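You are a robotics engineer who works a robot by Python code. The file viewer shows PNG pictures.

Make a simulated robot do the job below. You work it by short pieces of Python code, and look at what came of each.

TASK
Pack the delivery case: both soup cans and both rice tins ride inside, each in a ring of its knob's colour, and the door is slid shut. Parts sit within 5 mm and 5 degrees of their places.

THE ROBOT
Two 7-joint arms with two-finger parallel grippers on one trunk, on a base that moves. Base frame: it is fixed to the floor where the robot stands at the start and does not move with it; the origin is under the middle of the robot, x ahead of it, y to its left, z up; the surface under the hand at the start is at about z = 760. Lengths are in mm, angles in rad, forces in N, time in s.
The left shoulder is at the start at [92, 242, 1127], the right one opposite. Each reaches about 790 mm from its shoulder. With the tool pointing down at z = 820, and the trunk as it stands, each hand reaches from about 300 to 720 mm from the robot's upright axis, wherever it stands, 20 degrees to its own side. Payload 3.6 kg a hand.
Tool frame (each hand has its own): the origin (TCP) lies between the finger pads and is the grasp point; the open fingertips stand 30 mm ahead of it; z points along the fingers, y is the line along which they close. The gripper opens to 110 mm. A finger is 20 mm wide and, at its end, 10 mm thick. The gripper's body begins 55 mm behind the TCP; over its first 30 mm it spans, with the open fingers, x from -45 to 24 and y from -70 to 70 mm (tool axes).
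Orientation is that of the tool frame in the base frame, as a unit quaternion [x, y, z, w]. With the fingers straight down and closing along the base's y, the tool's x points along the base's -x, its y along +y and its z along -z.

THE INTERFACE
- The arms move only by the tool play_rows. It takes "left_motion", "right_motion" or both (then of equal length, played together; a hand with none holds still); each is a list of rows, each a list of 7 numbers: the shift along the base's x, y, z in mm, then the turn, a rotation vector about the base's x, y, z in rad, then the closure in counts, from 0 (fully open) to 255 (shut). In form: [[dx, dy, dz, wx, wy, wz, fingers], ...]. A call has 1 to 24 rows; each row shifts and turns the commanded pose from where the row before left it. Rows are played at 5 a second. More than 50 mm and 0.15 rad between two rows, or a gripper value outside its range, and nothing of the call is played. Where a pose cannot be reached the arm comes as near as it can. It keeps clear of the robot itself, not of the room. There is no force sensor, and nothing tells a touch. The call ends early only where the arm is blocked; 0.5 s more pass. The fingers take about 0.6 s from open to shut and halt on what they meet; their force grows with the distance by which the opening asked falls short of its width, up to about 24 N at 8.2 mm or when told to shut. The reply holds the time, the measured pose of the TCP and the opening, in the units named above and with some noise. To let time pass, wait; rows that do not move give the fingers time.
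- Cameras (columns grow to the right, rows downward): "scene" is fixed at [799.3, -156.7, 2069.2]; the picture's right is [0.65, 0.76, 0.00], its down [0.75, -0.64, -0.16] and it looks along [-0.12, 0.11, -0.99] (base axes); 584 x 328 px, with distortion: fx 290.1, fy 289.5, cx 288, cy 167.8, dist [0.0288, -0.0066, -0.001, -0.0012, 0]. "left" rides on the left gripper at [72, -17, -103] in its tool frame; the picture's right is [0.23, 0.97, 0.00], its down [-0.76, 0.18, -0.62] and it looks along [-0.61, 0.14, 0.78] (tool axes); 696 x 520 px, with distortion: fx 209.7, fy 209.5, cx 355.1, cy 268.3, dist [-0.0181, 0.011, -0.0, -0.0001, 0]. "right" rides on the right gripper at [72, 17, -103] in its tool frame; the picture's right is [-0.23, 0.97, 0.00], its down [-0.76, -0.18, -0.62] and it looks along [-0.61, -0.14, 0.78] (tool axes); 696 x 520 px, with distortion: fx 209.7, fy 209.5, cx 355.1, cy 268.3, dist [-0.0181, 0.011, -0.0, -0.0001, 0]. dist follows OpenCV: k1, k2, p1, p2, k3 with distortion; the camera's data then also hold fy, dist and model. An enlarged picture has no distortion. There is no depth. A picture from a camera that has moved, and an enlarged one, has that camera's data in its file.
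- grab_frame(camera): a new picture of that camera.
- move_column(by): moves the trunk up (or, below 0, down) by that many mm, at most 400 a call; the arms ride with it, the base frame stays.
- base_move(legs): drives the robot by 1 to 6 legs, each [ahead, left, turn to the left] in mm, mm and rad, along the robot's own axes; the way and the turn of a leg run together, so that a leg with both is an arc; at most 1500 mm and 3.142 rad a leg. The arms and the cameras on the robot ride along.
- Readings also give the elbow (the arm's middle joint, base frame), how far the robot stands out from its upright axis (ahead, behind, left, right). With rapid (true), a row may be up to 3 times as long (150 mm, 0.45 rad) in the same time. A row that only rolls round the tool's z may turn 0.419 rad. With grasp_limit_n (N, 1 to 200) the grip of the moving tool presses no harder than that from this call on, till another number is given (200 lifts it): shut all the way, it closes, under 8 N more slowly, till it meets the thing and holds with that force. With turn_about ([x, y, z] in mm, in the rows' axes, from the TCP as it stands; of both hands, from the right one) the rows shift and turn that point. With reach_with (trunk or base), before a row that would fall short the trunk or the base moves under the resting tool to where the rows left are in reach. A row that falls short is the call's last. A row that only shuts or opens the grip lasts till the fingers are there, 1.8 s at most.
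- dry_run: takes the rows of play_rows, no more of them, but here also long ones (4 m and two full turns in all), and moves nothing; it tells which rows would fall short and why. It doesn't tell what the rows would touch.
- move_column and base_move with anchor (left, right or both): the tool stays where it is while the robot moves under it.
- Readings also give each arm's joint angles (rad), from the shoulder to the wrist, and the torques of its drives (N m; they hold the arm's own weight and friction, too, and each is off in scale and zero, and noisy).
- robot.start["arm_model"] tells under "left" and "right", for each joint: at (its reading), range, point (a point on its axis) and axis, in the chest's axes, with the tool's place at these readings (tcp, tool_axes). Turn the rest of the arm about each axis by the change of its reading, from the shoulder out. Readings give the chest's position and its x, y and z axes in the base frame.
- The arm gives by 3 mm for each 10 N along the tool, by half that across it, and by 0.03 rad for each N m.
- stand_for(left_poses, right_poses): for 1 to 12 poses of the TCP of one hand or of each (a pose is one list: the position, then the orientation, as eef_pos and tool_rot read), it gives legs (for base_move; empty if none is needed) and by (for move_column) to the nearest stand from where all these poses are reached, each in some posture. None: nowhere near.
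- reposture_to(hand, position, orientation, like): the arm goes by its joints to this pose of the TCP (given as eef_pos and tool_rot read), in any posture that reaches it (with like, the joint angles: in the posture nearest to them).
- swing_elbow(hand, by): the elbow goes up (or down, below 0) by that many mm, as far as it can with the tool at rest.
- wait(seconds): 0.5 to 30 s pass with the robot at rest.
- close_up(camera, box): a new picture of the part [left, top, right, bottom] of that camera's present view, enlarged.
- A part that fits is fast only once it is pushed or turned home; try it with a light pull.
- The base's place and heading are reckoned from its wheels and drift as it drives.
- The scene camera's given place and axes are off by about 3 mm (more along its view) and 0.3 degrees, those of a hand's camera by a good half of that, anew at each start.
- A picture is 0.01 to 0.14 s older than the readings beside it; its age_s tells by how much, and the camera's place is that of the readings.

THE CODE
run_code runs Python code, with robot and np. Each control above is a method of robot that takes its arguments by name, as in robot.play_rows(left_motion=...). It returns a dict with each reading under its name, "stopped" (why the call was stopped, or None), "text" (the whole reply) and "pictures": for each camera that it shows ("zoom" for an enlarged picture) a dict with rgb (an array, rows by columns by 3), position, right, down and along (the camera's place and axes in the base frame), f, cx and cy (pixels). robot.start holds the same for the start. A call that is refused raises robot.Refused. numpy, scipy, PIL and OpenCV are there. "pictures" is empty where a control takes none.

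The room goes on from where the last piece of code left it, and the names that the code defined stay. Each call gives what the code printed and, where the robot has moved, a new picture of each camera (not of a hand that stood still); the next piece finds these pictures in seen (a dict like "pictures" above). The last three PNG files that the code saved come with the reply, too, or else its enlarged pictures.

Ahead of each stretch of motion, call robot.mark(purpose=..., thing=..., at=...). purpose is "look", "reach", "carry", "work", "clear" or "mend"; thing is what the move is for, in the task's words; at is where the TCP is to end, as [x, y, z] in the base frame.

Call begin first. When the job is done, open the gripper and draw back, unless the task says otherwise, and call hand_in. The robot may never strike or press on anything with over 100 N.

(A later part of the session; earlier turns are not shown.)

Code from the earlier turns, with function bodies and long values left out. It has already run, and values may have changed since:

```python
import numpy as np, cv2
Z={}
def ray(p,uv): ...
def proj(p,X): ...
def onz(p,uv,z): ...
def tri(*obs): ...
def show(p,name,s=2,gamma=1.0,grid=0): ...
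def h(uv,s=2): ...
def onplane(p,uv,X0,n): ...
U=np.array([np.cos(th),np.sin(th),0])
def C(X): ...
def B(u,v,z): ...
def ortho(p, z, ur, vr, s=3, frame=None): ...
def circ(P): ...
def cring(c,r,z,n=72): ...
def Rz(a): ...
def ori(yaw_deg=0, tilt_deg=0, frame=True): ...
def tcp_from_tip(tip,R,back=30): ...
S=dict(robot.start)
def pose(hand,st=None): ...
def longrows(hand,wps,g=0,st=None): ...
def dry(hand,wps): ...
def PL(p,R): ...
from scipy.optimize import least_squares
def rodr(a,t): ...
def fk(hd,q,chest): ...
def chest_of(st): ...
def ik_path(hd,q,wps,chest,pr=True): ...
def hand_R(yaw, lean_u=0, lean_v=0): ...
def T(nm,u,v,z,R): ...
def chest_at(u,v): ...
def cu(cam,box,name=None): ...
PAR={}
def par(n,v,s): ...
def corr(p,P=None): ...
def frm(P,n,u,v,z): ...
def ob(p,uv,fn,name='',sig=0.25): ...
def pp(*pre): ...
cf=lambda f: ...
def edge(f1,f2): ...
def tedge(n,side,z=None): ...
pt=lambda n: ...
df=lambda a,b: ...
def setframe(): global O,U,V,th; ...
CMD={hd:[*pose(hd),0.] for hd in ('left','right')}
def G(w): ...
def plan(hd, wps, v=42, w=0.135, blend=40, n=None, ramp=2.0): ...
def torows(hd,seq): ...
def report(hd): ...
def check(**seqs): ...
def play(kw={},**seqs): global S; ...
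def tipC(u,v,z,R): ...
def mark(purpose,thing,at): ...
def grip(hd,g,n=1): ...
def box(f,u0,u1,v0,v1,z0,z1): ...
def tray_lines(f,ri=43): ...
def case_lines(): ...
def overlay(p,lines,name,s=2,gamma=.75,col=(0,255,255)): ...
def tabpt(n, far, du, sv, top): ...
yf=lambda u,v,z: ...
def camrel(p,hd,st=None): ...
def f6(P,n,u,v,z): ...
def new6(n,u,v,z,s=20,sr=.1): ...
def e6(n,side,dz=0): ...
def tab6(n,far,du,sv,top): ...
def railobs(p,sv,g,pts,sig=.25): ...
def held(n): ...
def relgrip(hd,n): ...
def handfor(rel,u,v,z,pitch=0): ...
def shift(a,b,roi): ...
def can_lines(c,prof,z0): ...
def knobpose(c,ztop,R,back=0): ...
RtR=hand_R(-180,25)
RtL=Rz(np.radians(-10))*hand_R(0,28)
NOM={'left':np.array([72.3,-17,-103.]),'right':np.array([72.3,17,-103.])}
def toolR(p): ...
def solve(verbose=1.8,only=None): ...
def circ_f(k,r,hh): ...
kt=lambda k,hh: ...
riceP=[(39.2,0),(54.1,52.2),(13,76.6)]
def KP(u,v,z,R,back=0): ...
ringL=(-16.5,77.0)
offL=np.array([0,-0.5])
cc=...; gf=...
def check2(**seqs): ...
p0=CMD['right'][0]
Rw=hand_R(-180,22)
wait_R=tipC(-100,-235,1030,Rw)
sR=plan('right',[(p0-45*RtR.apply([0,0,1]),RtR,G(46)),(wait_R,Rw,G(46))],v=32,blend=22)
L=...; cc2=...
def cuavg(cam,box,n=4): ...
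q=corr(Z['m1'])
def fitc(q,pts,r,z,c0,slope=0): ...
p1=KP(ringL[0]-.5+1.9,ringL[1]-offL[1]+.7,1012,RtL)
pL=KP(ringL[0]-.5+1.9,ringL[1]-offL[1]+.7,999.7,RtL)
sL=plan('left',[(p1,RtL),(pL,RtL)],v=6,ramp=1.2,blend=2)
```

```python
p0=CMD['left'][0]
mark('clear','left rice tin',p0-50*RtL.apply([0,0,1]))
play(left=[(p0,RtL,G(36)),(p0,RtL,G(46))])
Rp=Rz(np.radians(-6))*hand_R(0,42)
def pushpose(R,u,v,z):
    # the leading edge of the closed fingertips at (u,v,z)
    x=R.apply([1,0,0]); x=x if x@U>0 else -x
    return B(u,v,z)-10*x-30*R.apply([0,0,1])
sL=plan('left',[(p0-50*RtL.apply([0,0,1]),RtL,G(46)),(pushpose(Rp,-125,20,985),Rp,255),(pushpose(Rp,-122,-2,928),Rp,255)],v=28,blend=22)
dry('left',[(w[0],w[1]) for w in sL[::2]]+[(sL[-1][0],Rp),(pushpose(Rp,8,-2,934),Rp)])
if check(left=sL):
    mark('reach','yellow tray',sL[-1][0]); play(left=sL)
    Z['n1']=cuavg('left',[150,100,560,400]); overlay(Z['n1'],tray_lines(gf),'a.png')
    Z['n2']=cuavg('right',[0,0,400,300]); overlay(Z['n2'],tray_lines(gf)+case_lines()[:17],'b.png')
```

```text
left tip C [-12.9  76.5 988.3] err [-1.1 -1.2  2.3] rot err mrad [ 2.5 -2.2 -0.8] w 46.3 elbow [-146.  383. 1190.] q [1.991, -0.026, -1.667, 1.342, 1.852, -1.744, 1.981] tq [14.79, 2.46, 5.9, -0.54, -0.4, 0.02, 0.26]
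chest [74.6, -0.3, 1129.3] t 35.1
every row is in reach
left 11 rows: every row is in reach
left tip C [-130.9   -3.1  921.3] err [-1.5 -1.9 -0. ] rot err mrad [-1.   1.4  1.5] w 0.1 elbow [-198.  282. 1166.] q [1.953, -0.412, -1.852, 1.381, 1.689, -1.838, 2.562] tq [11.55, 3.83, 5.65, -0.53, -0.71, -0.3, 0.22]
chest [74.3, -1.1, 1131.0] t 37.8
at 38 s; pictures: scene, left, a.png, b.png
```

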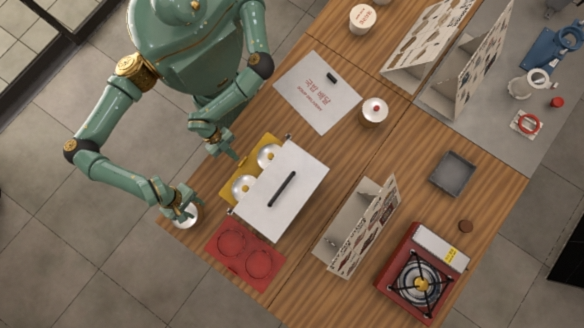

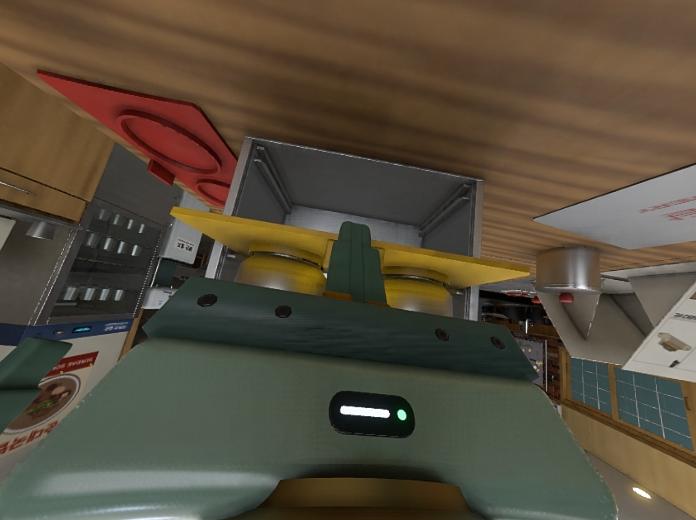

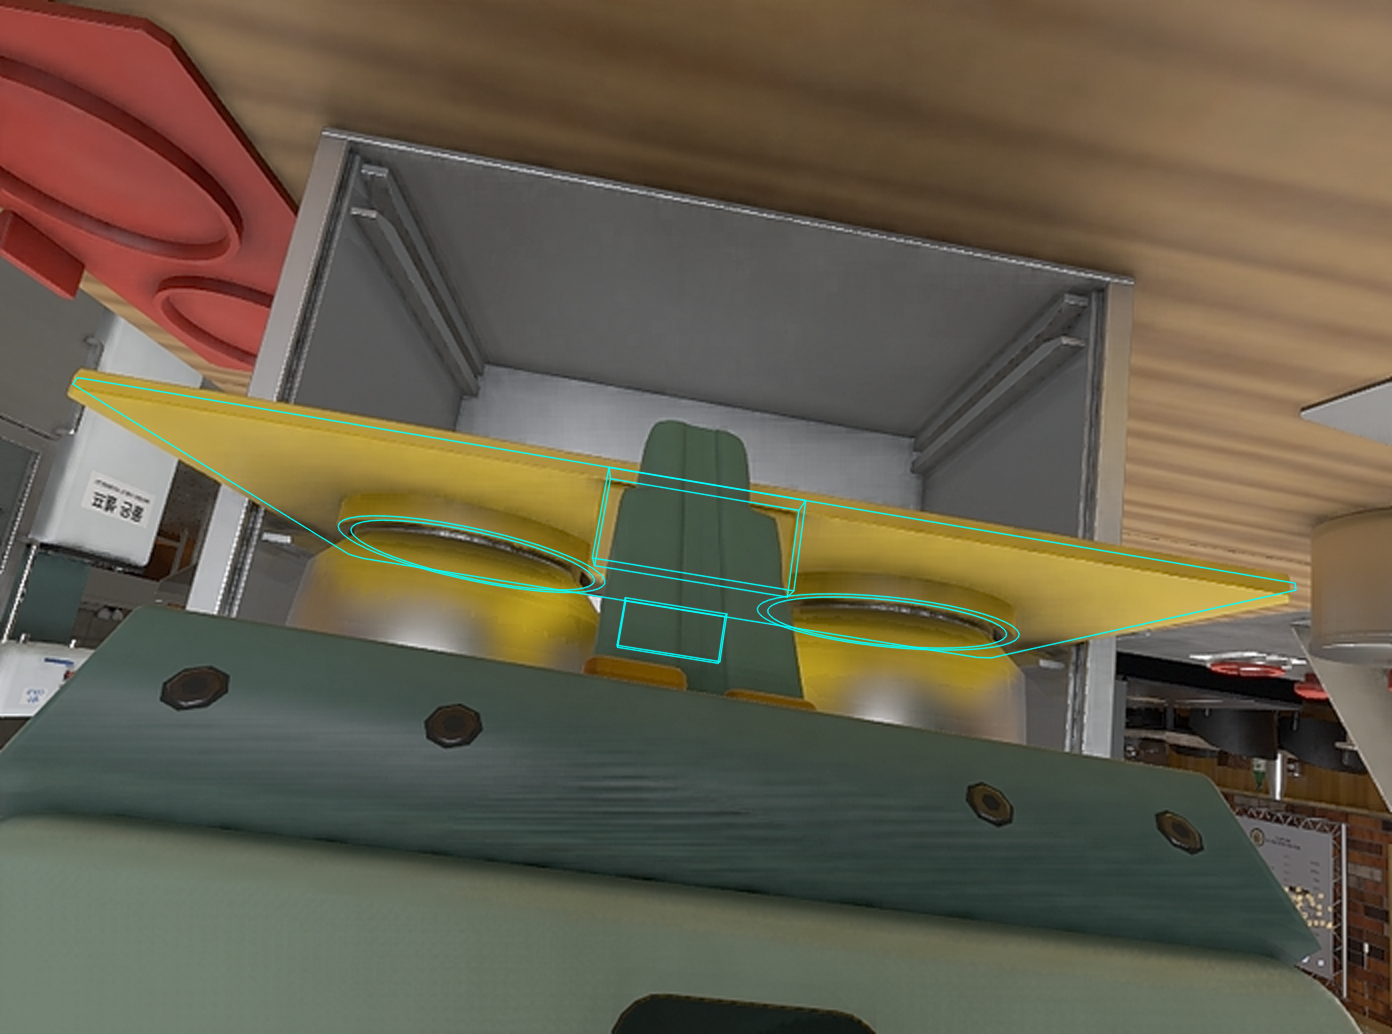

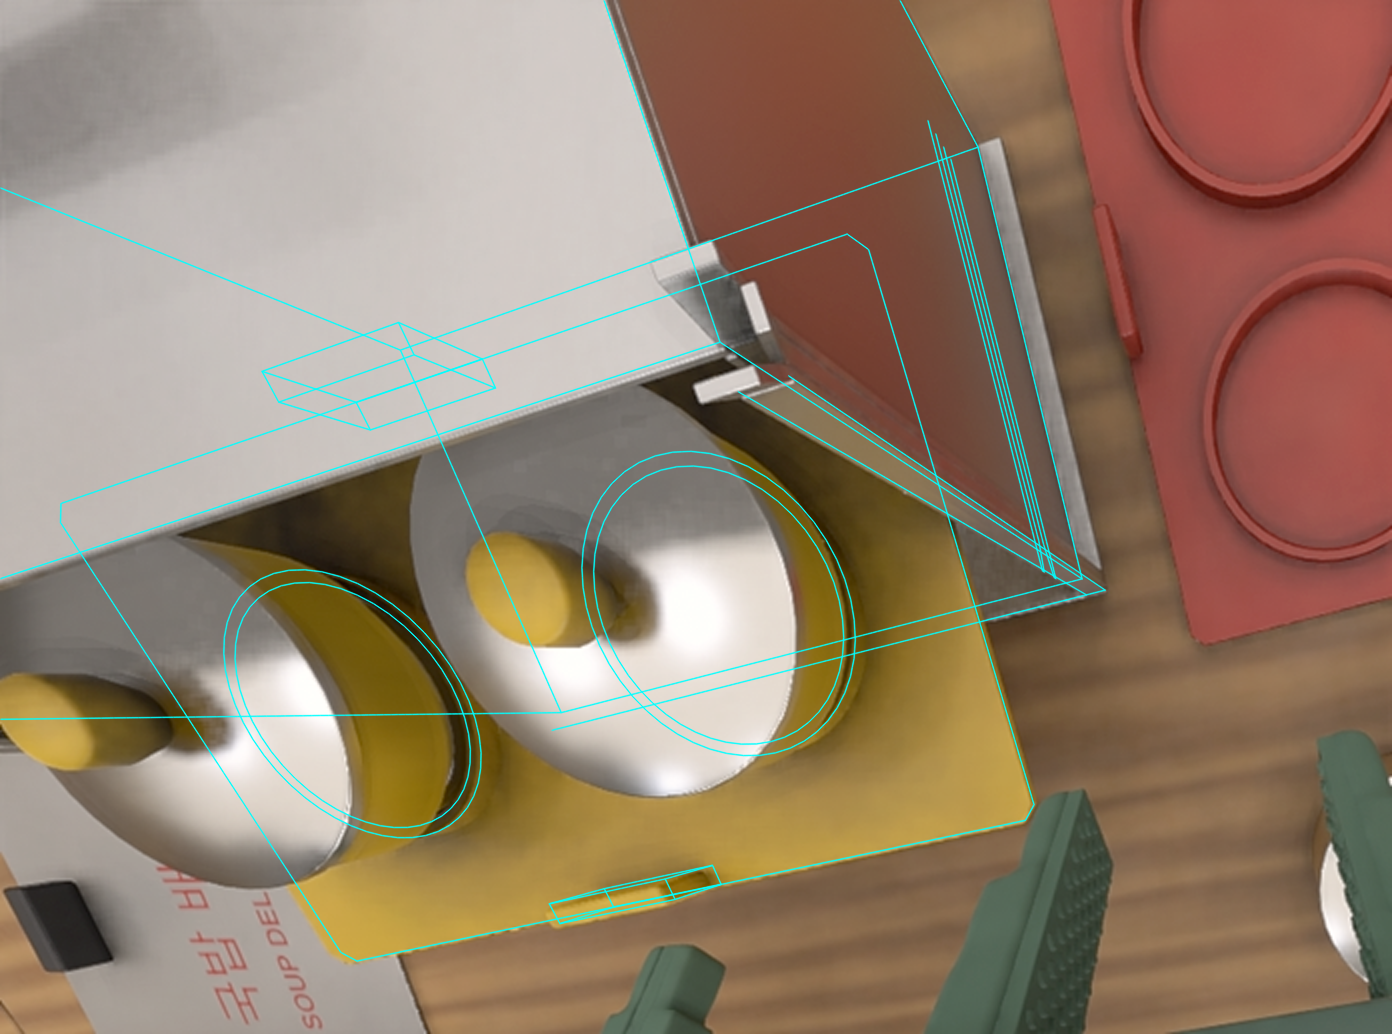

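```python
Z['n3']=cuavg('left',[235,125,315,215]); Z['n4']=cuavg('left',[405,165,500,255]); Z['n5']=cuavg('scene',[180,105,320,225])
sL=plan('left',[(pushpose(Rp,-104,-1,929),Rp),(pushpose(Rp,-70,-1,934),Rp),(pushpose(Rp,-45,-1,934.5),Rp)],v=11,blend=5,ramp=1.5)
mark('work','yellow tray',pushpose(Rp,6,-1,934.5)); play(left=sL)
Z['n6']=cuavg('scene',[180,105,320,225])
print('case shift px',shift(Z['n5'],Z['n6'],(320,160,440,300)),shift(Z['n5'],Z['n6'],(470,140,550,220)))
gf=lambda u,v,z:B(-45+89.5+u,v+1,922.8+z)
Z['n7']=cuavg('right',[0,0,400,300]); overlay(Z['n7'],tray_lines(gf)+case_lines()[:17],'c.png')
show(Z['n3'],'a.png',2,.6);show(Z['n4'],'b.png',2,.6)
```

```text
left tip C [-54.5  -0.1 927.7] err [-2.1  0.1 -0. ] rot err mrad [-0.4  3.3 -0.3] w 0.1 elbow [-185.  299. 1156.] q [1.894, -0.339, -1.826, 1.208, 1.576, -1.723, 2.295] tq [14.74, 4.44, 5.66, -1.4, -1.01, -0.58, 0.26]
chest [73.3, -0.8, 1130.8] t 39.8
case shift px ((0.17935279398896853, -0.11197568769848942), 0.8268077694155552) ((0.0038810396172905826, -0.08038218665195984), 0.8865583227574825)
at 40 s; pictures: scene, left, c.png, a.png, b.png
```

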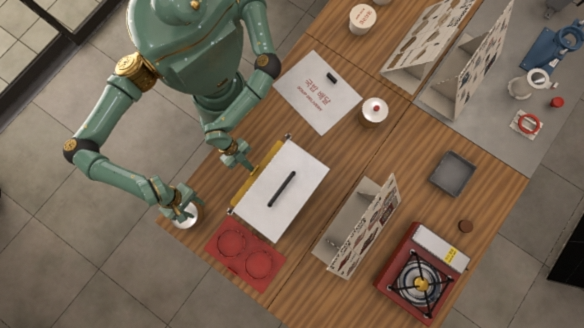

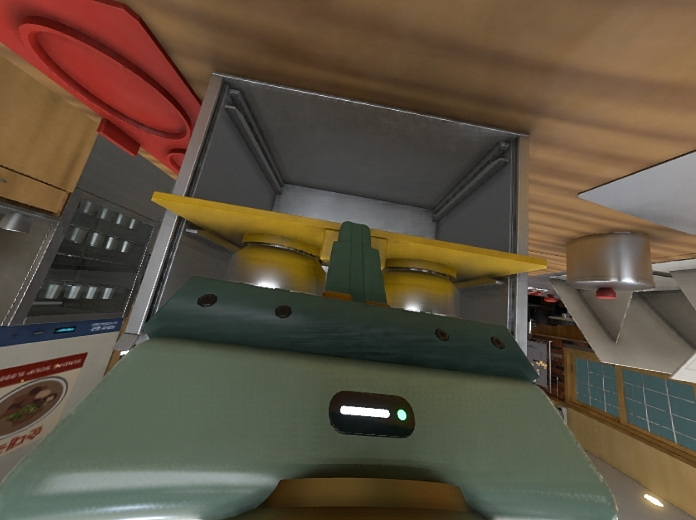

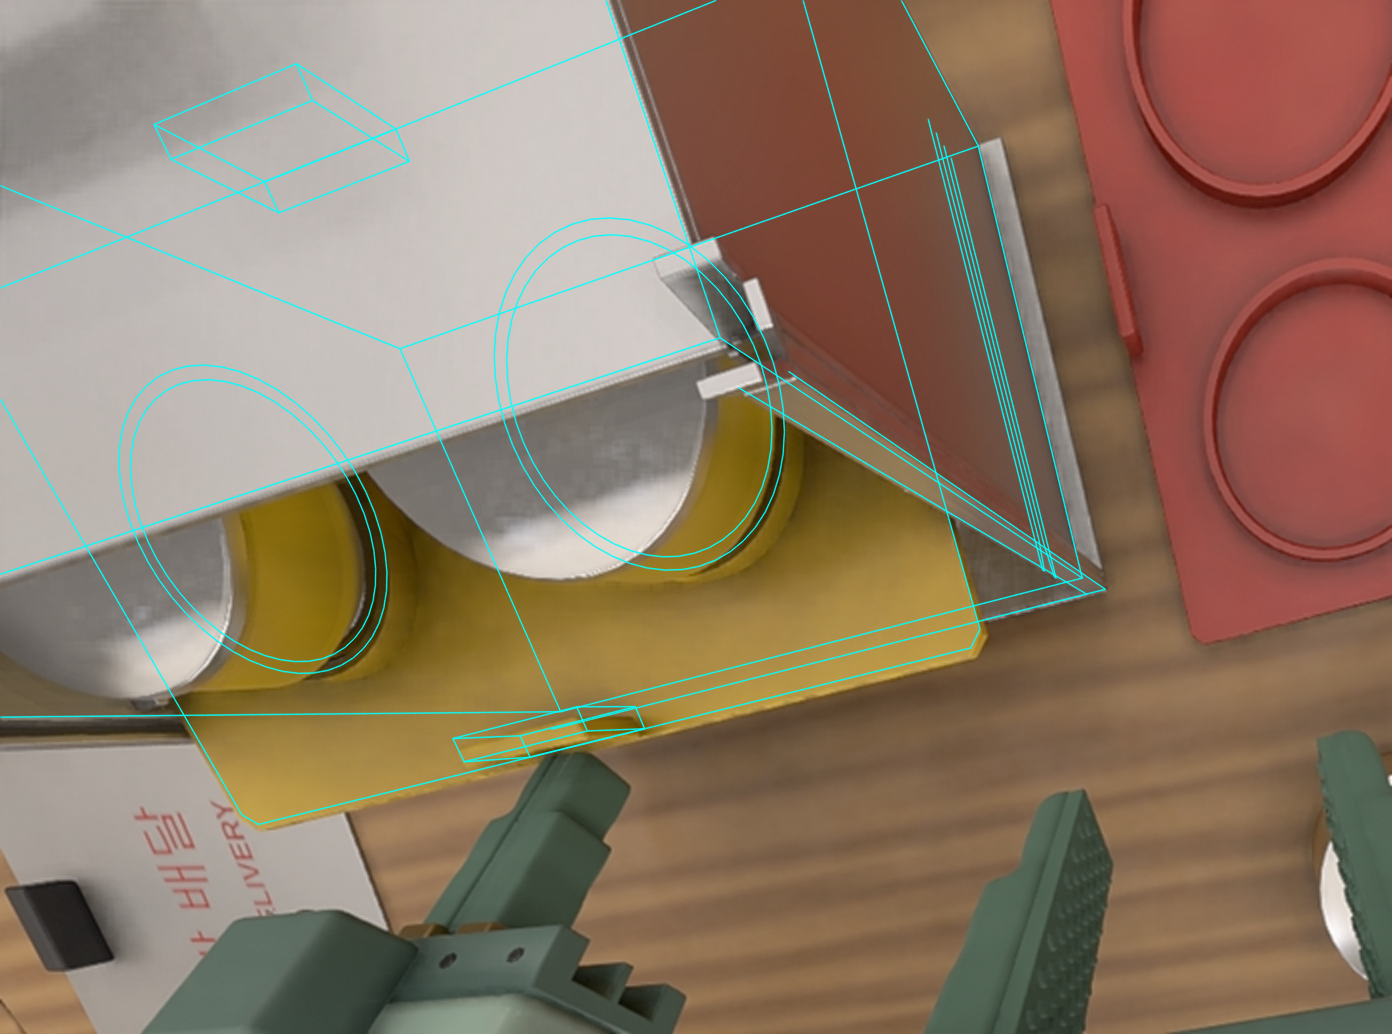

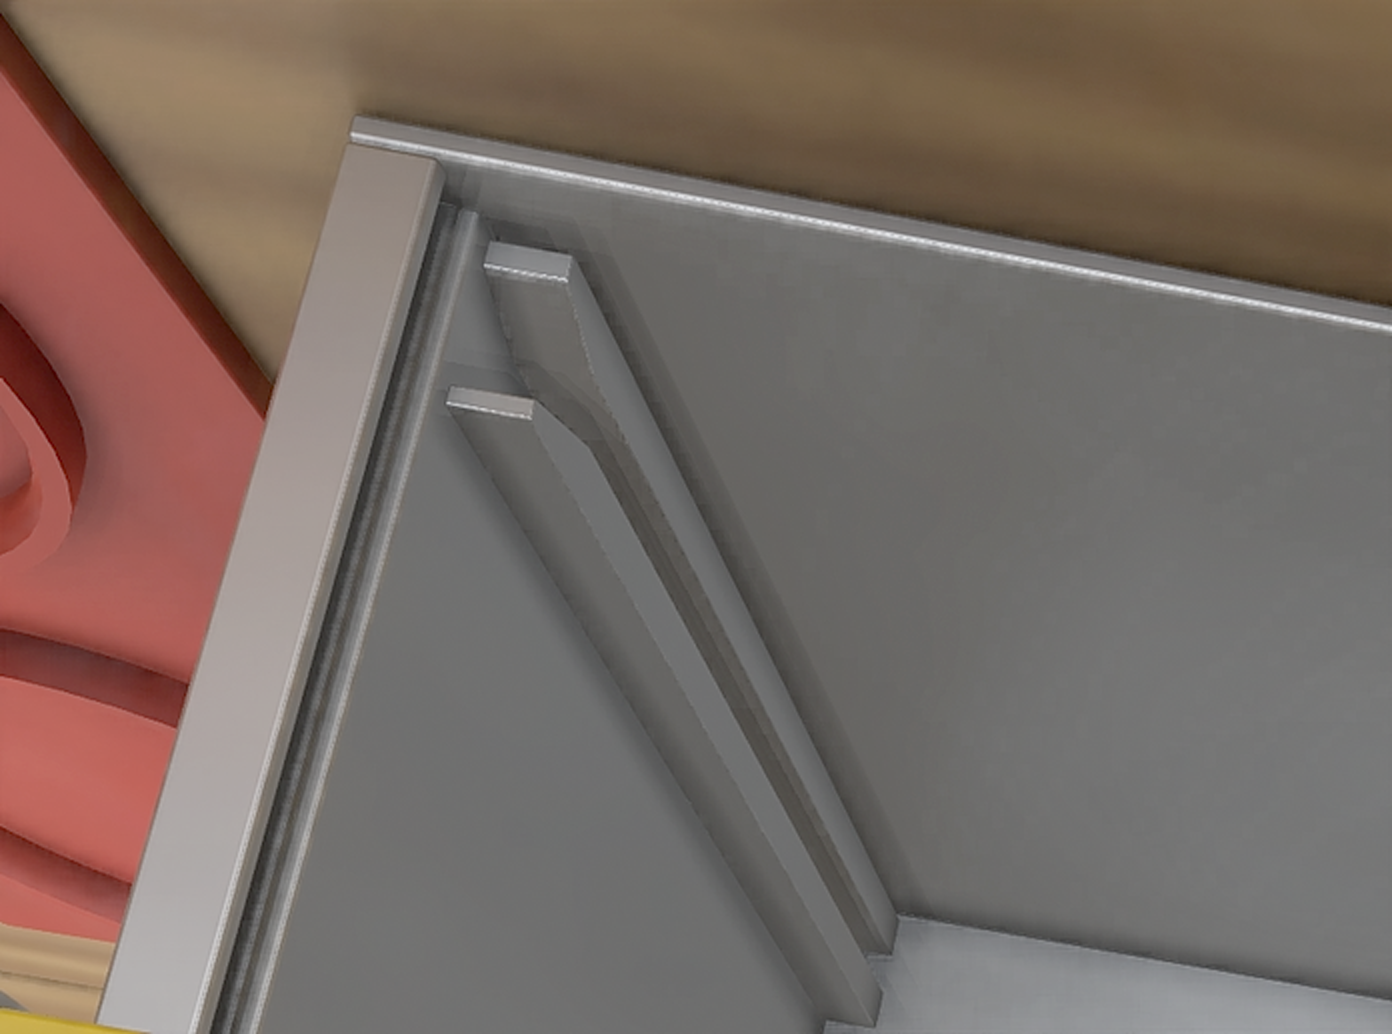

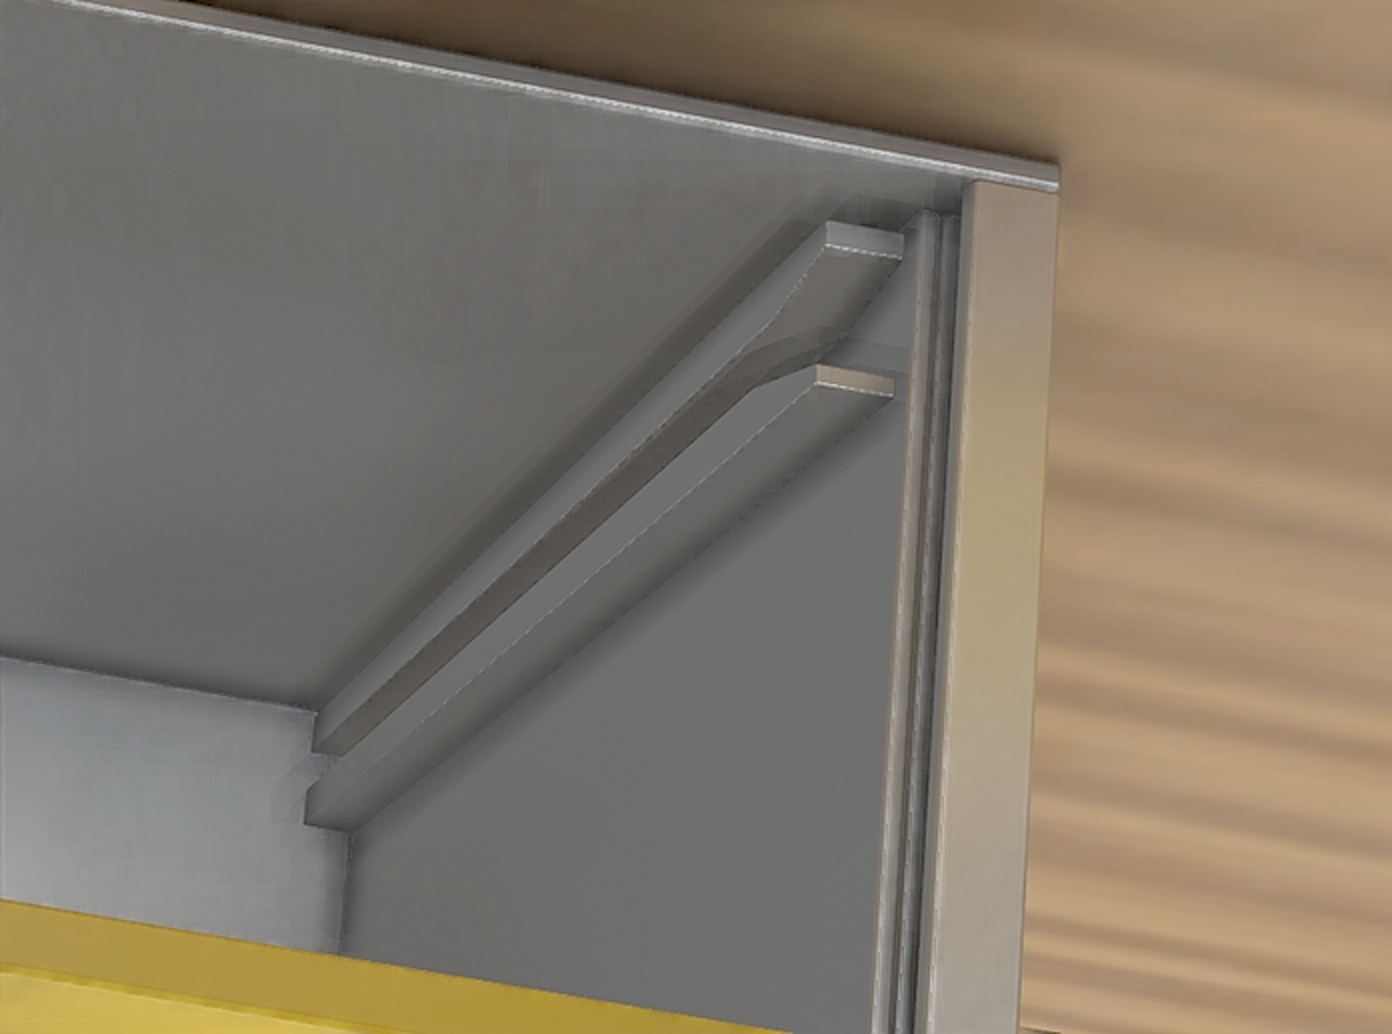

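```python
sL=plan('left',[(pushpose(Rp,8,-1,934.5),Rp)],v=11,ramp=2.5)
play(left=sL)
Z['n8']=cuavg('scene',[180,105,320,225])
print('case shift px',shift(Z['n5'],Z['n8'],(320,160,440,300)),shift(Z['n5'],Z['n8'],(470,140,550,220)))
gf=lambda u,v,z:B(5.5+89.5+u,v+1,922.8+z)
Z['n9']=cuavg('right',[60,80,330,260]); overlay(Z['n9'],tray_lines(gf)+case_lines()[:17],'c.png')
Z['n10']=cuavg('left',[140,150,260,240]); overlay(Z['n10'],tray_lines(gf)[:1],'a.png',gamma=.6)
Z['n11']=cuavg('left',[490,200,610,290]); overlay(Z['n11'],tray_lines(gf)[:1],'b.png',gamma=.6)
```

```text
left tip C [ -1.6  -0.6 928.4] err [-2.2 -0.3  0.7] rot err mrad [-2.3  3.9 -1.2] w 0.1 elbow [-184.  298. 1139.] q [1.845, -0.332, -1.805, 1.021, 1.501, -1.613, 2.082] tq [15.34, 3.99, 4.48, -1.6, -1.29, -0.49, 0.25]
chest [73.1, -0.7, 1130.8] t 41.7
case shift px ((0.14764062209123097, -0.20148772999840503), 0.8416156484021081) ((0.020857210270158077, -0.08140502774199376), 0.8947028797864914)
note: fk vs cmd [-2.5 -1.1  1.8] fk vs reported [-1.3 -0.5 -0.2]
note: fk vs cmd [-2.5 -1.1  1.8] fk vs reported [-1.3 -0.5 -0.2]
at 42 s; pictures: scene, left, c.png, a.png, b.png
```

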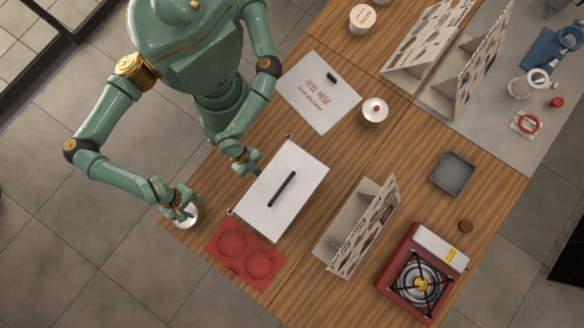

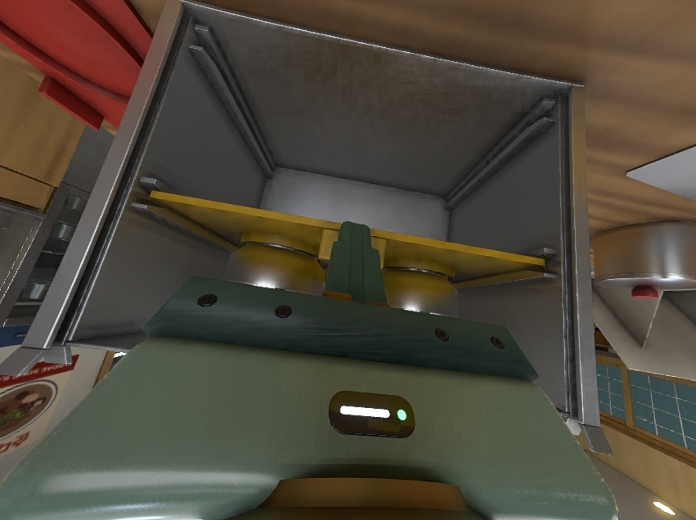

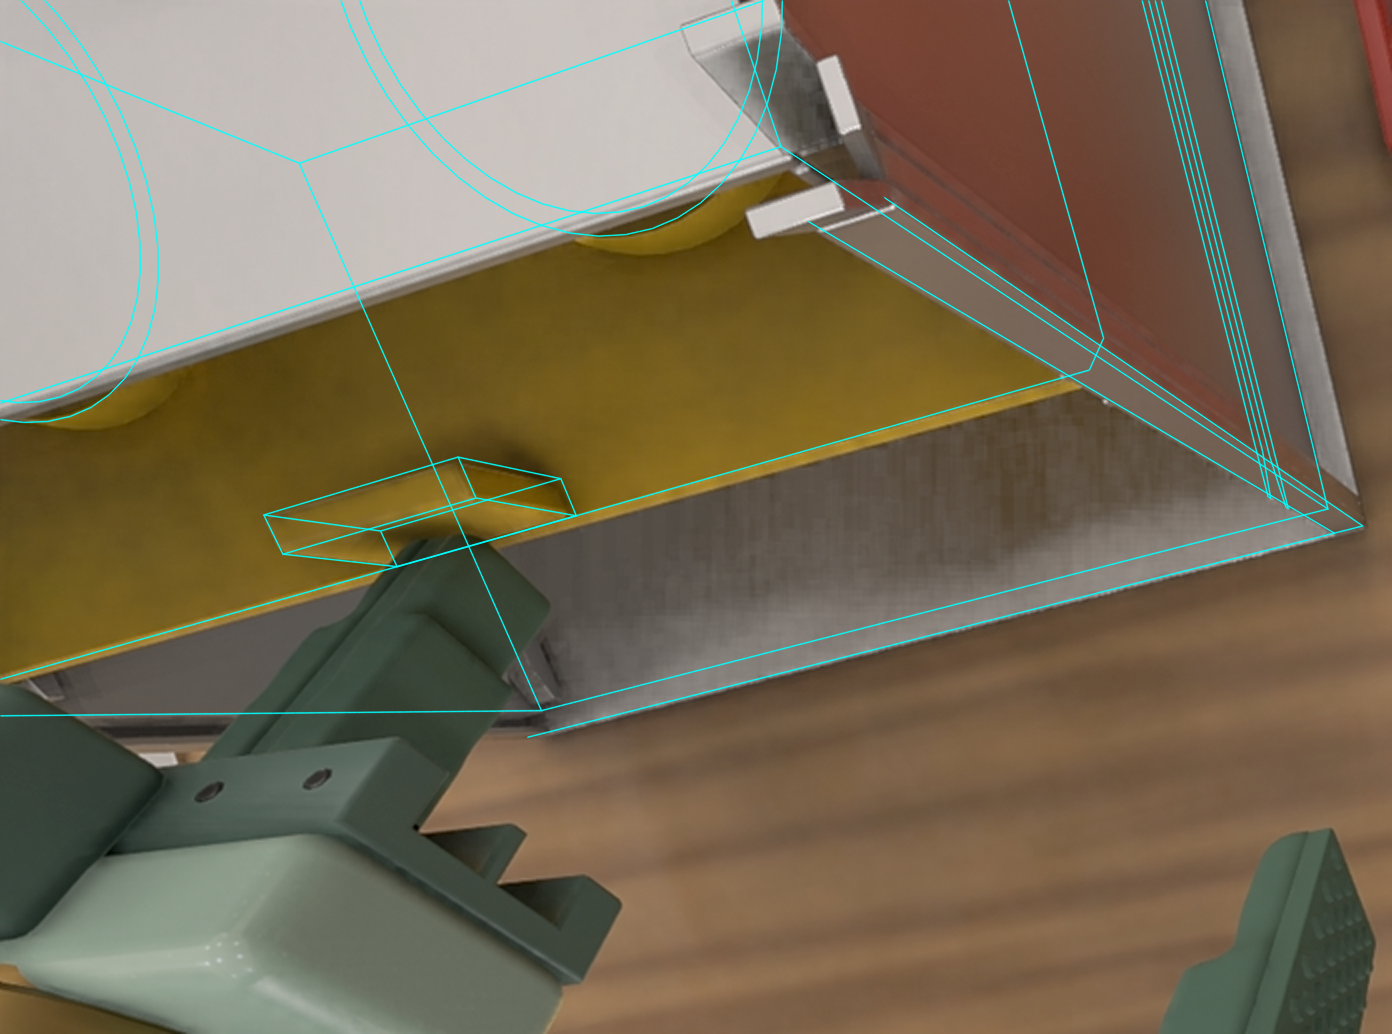

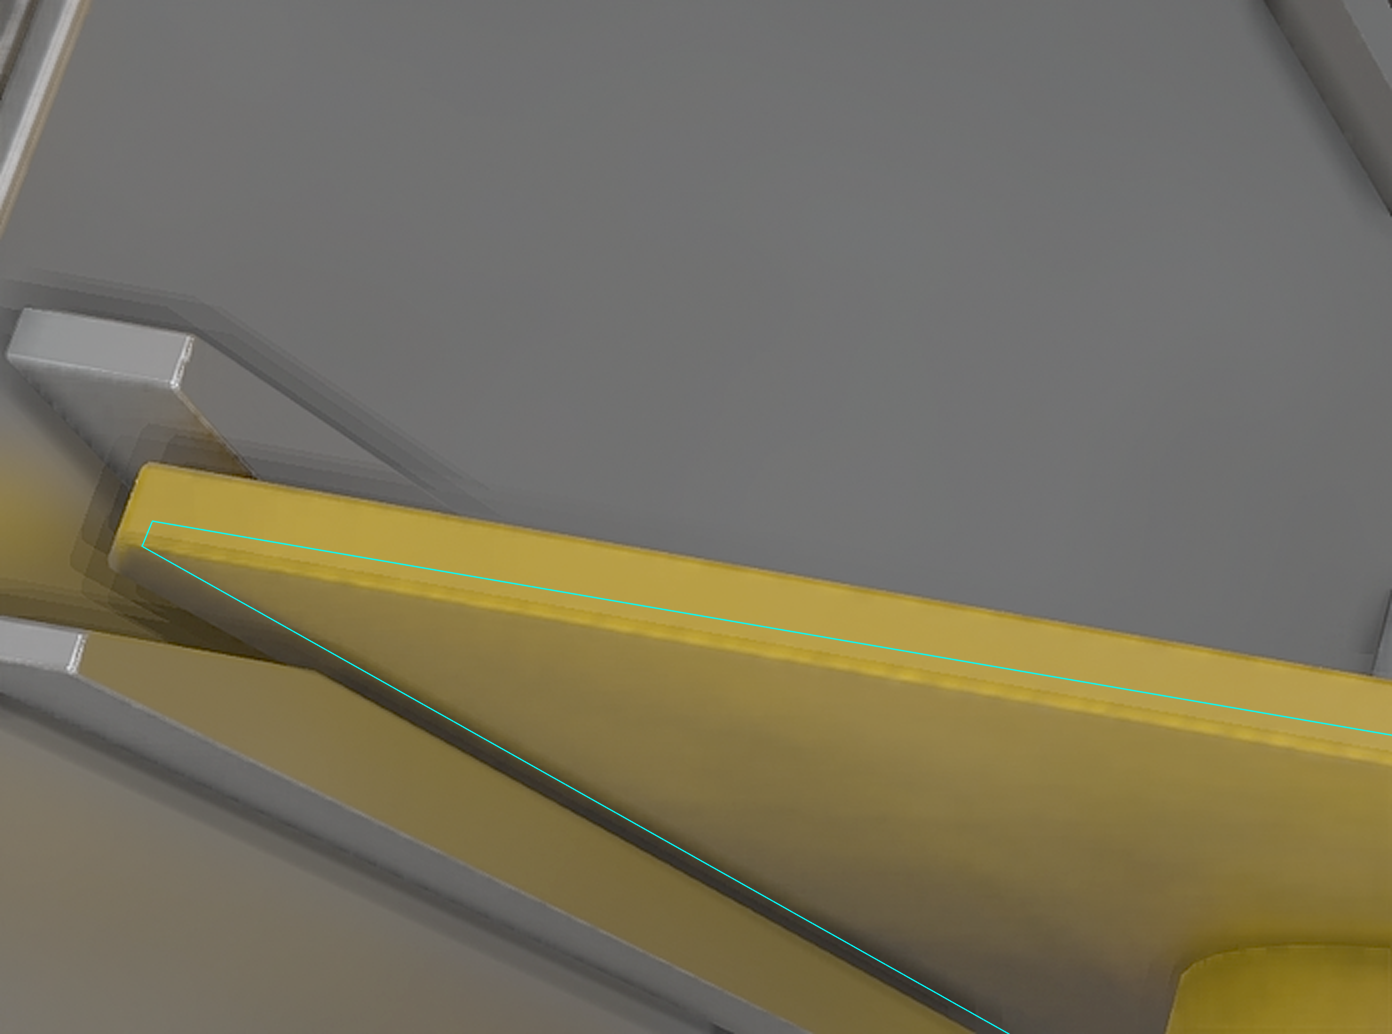

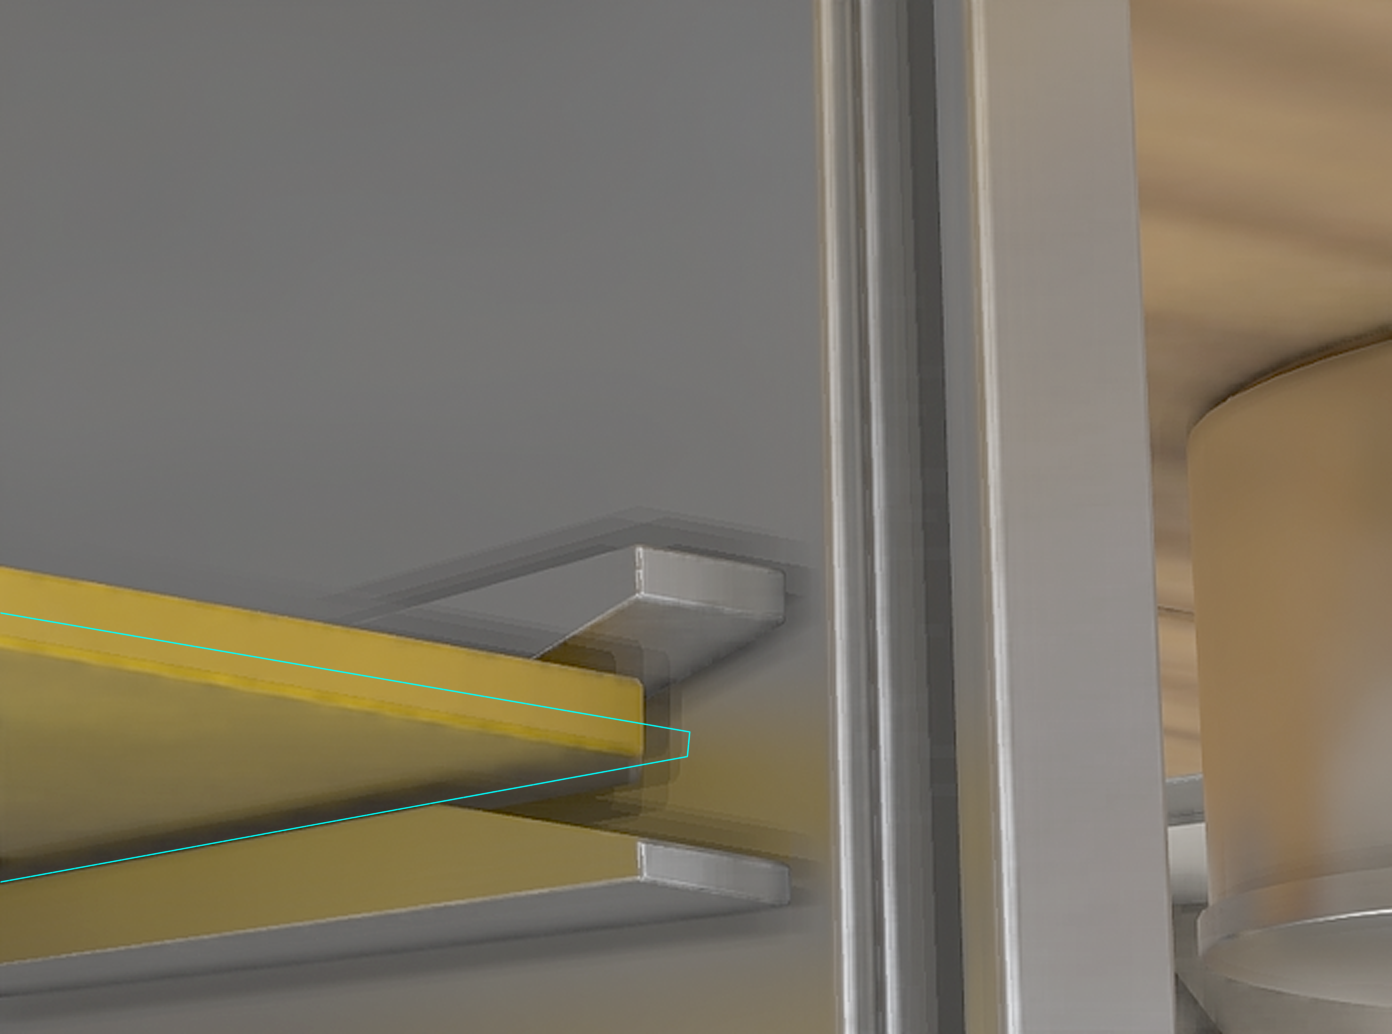

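```python
play(left=[(pushpose(Rp,9.3,-1,934.5),Rp,255),(pushpose(Rp,10.5,-1,934.5),Rp,255)])
Z['o1']=cuavg('right',[60,80,330,260]); Z['o2']=cuavg('scene',[180,105,320,225])
print('tab',shift(Z['n9'],Z['o1'],(120,210,310,275)),'edge',shift(Z['n9'],Z['o1'],(380,180,520,250)),'funnel',shift(Z['n9'],Z['o1'],(330,0,470,130)))
print('case shift px',shift(Z['n5'],Z['o2'],(320,160,440,300)),shift(Z['n5'],Z['o2'],(470,140,550,220)))
```

```text
left tip C [ -1.2  -1.5 927.4] err [-4.1 -1.2 -0.3] rot err mrad [-2.4  5.7 -1.1] w 0.1 elbow [-182.  297. 1139.] q [1.841, -0.333, -1.803, 1.014, 1.501, -1.609, 2.075] tq [17.12, 4.71, 4.8, -2.8, -1.83, -0.69, 0.21]
chest [73.0, -0.7, 1130.8] t 42.3
tab ((0.35449986881744167, -2.6974170404035434), 0.5493624763632262) edge ((11.200656486542108, -4.7086872321932915), 0.04673562208075582) funnel ((-0.0882576314411807, -0.22229576521270644), 1.0103068385104583)
case shift px ((0.19890631804717174, -0.09429202101296141), 0.8921430874753882) ((0.11220167831418593, -0.011172966603133716), 0.9201413853466511)
at 42 s; pictures: scene, 340_zoom.png, 341_zoom.png, 342_zoom.png
```

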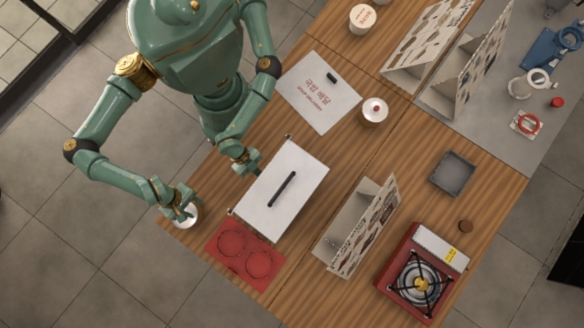

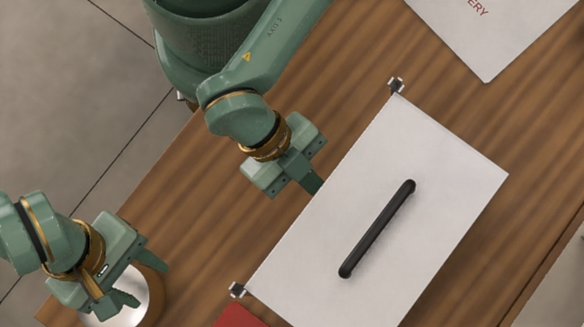

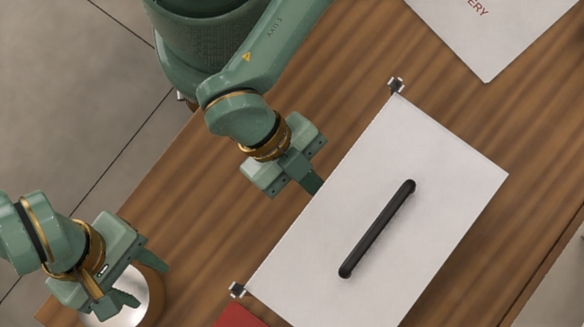

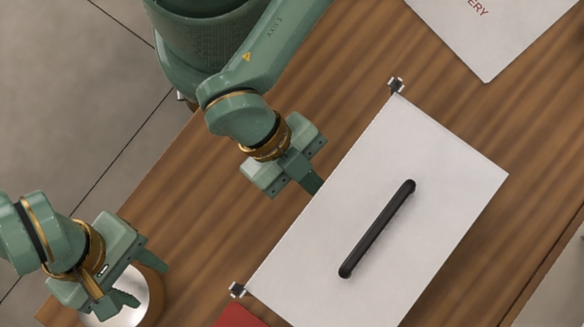

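```python
RsL=Rz(np.radians(-8))*hand_R(0,30)
cS=np.array([PAR['k4_x'],PAR['k4_y']]); zs=PAR['z0']+PAR['so_hk']
Rm_=Rz(np.radians(-8))*hand_R(0,35)
sL=plan('left',[(tipC(-70,10,940,Rp),Rp,255),(tipC(-65,290,965,Rm_),Rm_,G(30)),(knobpose(cS,zs,RsL,105),RsL,G(56)),(knobpose(cS,zs,RsL,40),RsL,G(56))],v=42,blend=35)
if check(left=sL):
    mark('reach','left soup can',knobpose(cS,zs,RsL)); play(left=sL)
    soupP=[(54.3,0),(55.9,96.8),(13,120)]
    Z['p1']=cuavg('left',[240,80,480,280]); overlay(Z['p1'],can_lines(cS,soupP,PAR['z0']),'a.png',col=(0,255,255))
sc=corr(dict(robot.start['pictures']['scene'],cam='scene'))
for uv in [(100,327),(200,327),(250,327)]: print(C(onz(sc,uv,900)))
q=robot.grab_frame(camera='right')['pictures']['right']
for z in (0,900): print('cabinet corner if at z',z,C(onz(q,(643,245),z)),C(onz(q,(690,10),z)))
```

```text
left 20 rows: every row is in reach
left tip C [182.5 533.8 903. ] err [-0.1 -0.3 -0.2] rot err mrad [1.9 1.2 2.2] w 56.0 elbow [-185.  678. 1124.] q [1.763, 0.972, -1.667, 1.318, 1.662, -1.173, 0.836] tq [14.86, 1.01, 6.81, 0.86, -0.33, 0.33, 0.28]
chest [72.9, -0.5, 1131.9] t 46.9
[-146.5 -797.3  900. ]
[ 149.  -581.4  900. ]
[ 297.8 -471.6  900. ]
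cabinet corner if at z 0 [ -569.4 -1551.7     0. ] [  332.2 -1513.6     0. ]
cabinet corner if at z 900 [-199.2 -559.6  900. ] [  15.3 -550.5  900. ]
at 47 s; pictures: scene, left, a.png
```

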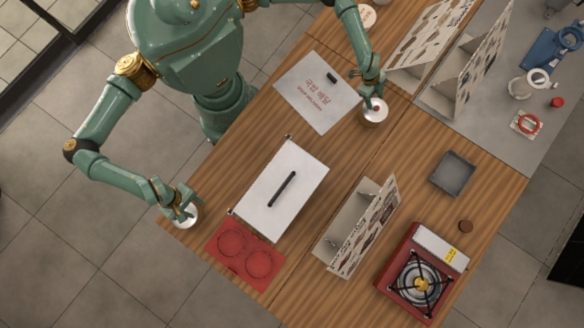

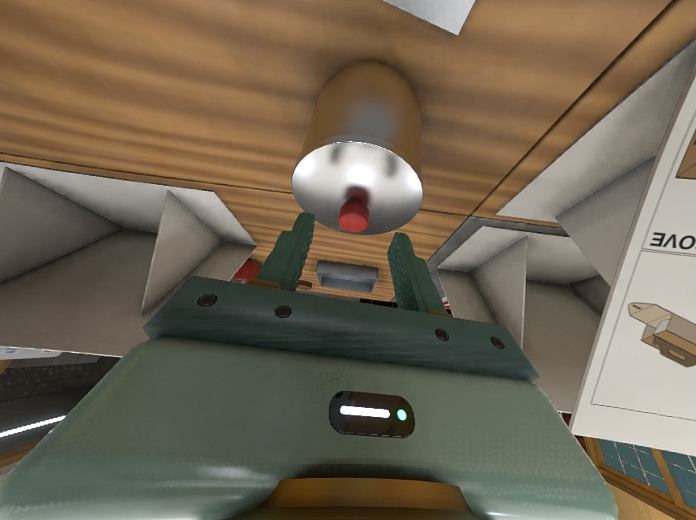

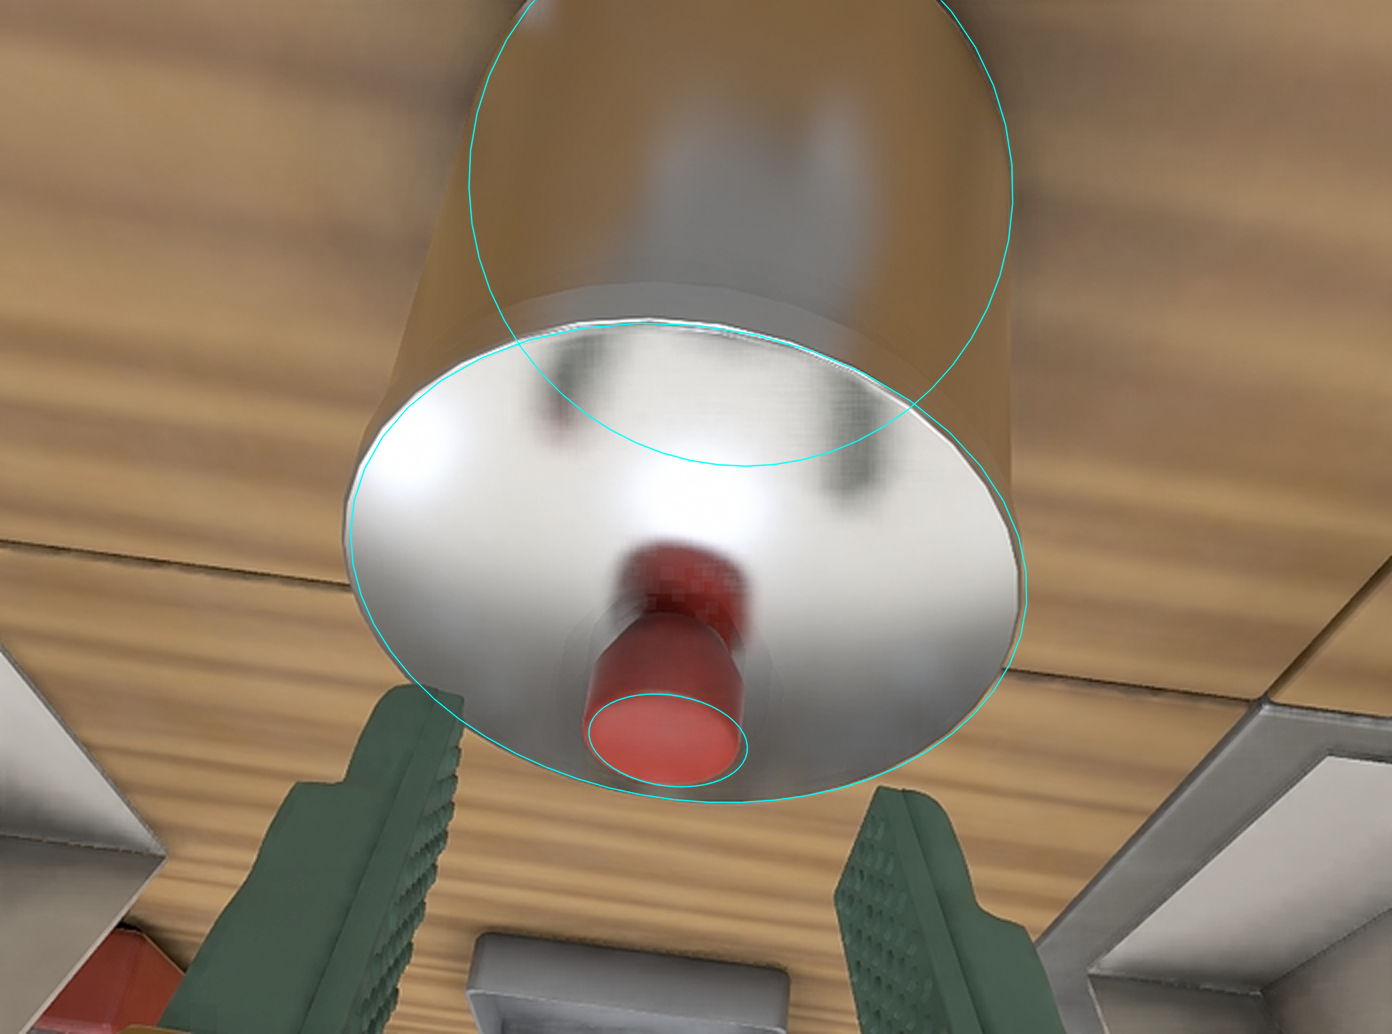

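```python
gL=knobpose(cS,zs-0.7,RsL)-1.4*RsL.apply([0,1,0])
sL=plan('left',[(gL,RsL,G(44))],v=16,ramp=1.5)
play(left=sL+[(gL,RsL,255)]*3)
Z['p2']=cuavg('left',[240,80,480,280])
if 21<S['left_grip_width']<29:
    c1=C([*cS,0])
    sL=plan('left',[(KP(c1[0]-8,c1[1]-2,zs+40,RsL),RsL),(KP(-70,420,955,RsL),RsL)],v=32,blend=30,ramp=3)
    if check(left=sL):
        mark('carry','left soup can',sL[-1][0]); play(left=sL)
        Z['p3']=cuavg('left',[240,80,480,280]); show(np.concatenate([Z['p2']['rgb'],Z['p3']['rgb']],1),'a.png',1)
```

```text
left tip C [201.8 530.4 868.9] err [-0.3  0.7  1. ] rot err mrad [ 0.9  3.6 -2.3] w 25.4 elbow [-169.  655. 1110.] q [1.71, 0.887, -1.698, 1.169, 1.665, -1.07, 0.747] tq [13.89, 0.77, 5.88, 1.4, 0.09, 0.31, 0.24]
chest [73.4, 1.0, 1132.3] t 49.1
left 14 rows: every row is in reach
left tip C [-67.1 420.6 939.8] err [-0.5  1.  -1.6] rot err mrad [ 1.4  3.6 -4.2] w 25.4 elbow [-226.  718. 1154.] q [1.984, 1.152, -1.792, 2.445, 1.592, -1.672, 1.936] tq [11.74, 0.41, 8.98, 0.54, -1.53, -0.34, 0.2]
chest [73.2, 0.2, 1132.6] t 52.2
at 52 s; pictures: scene, left, a.png
```

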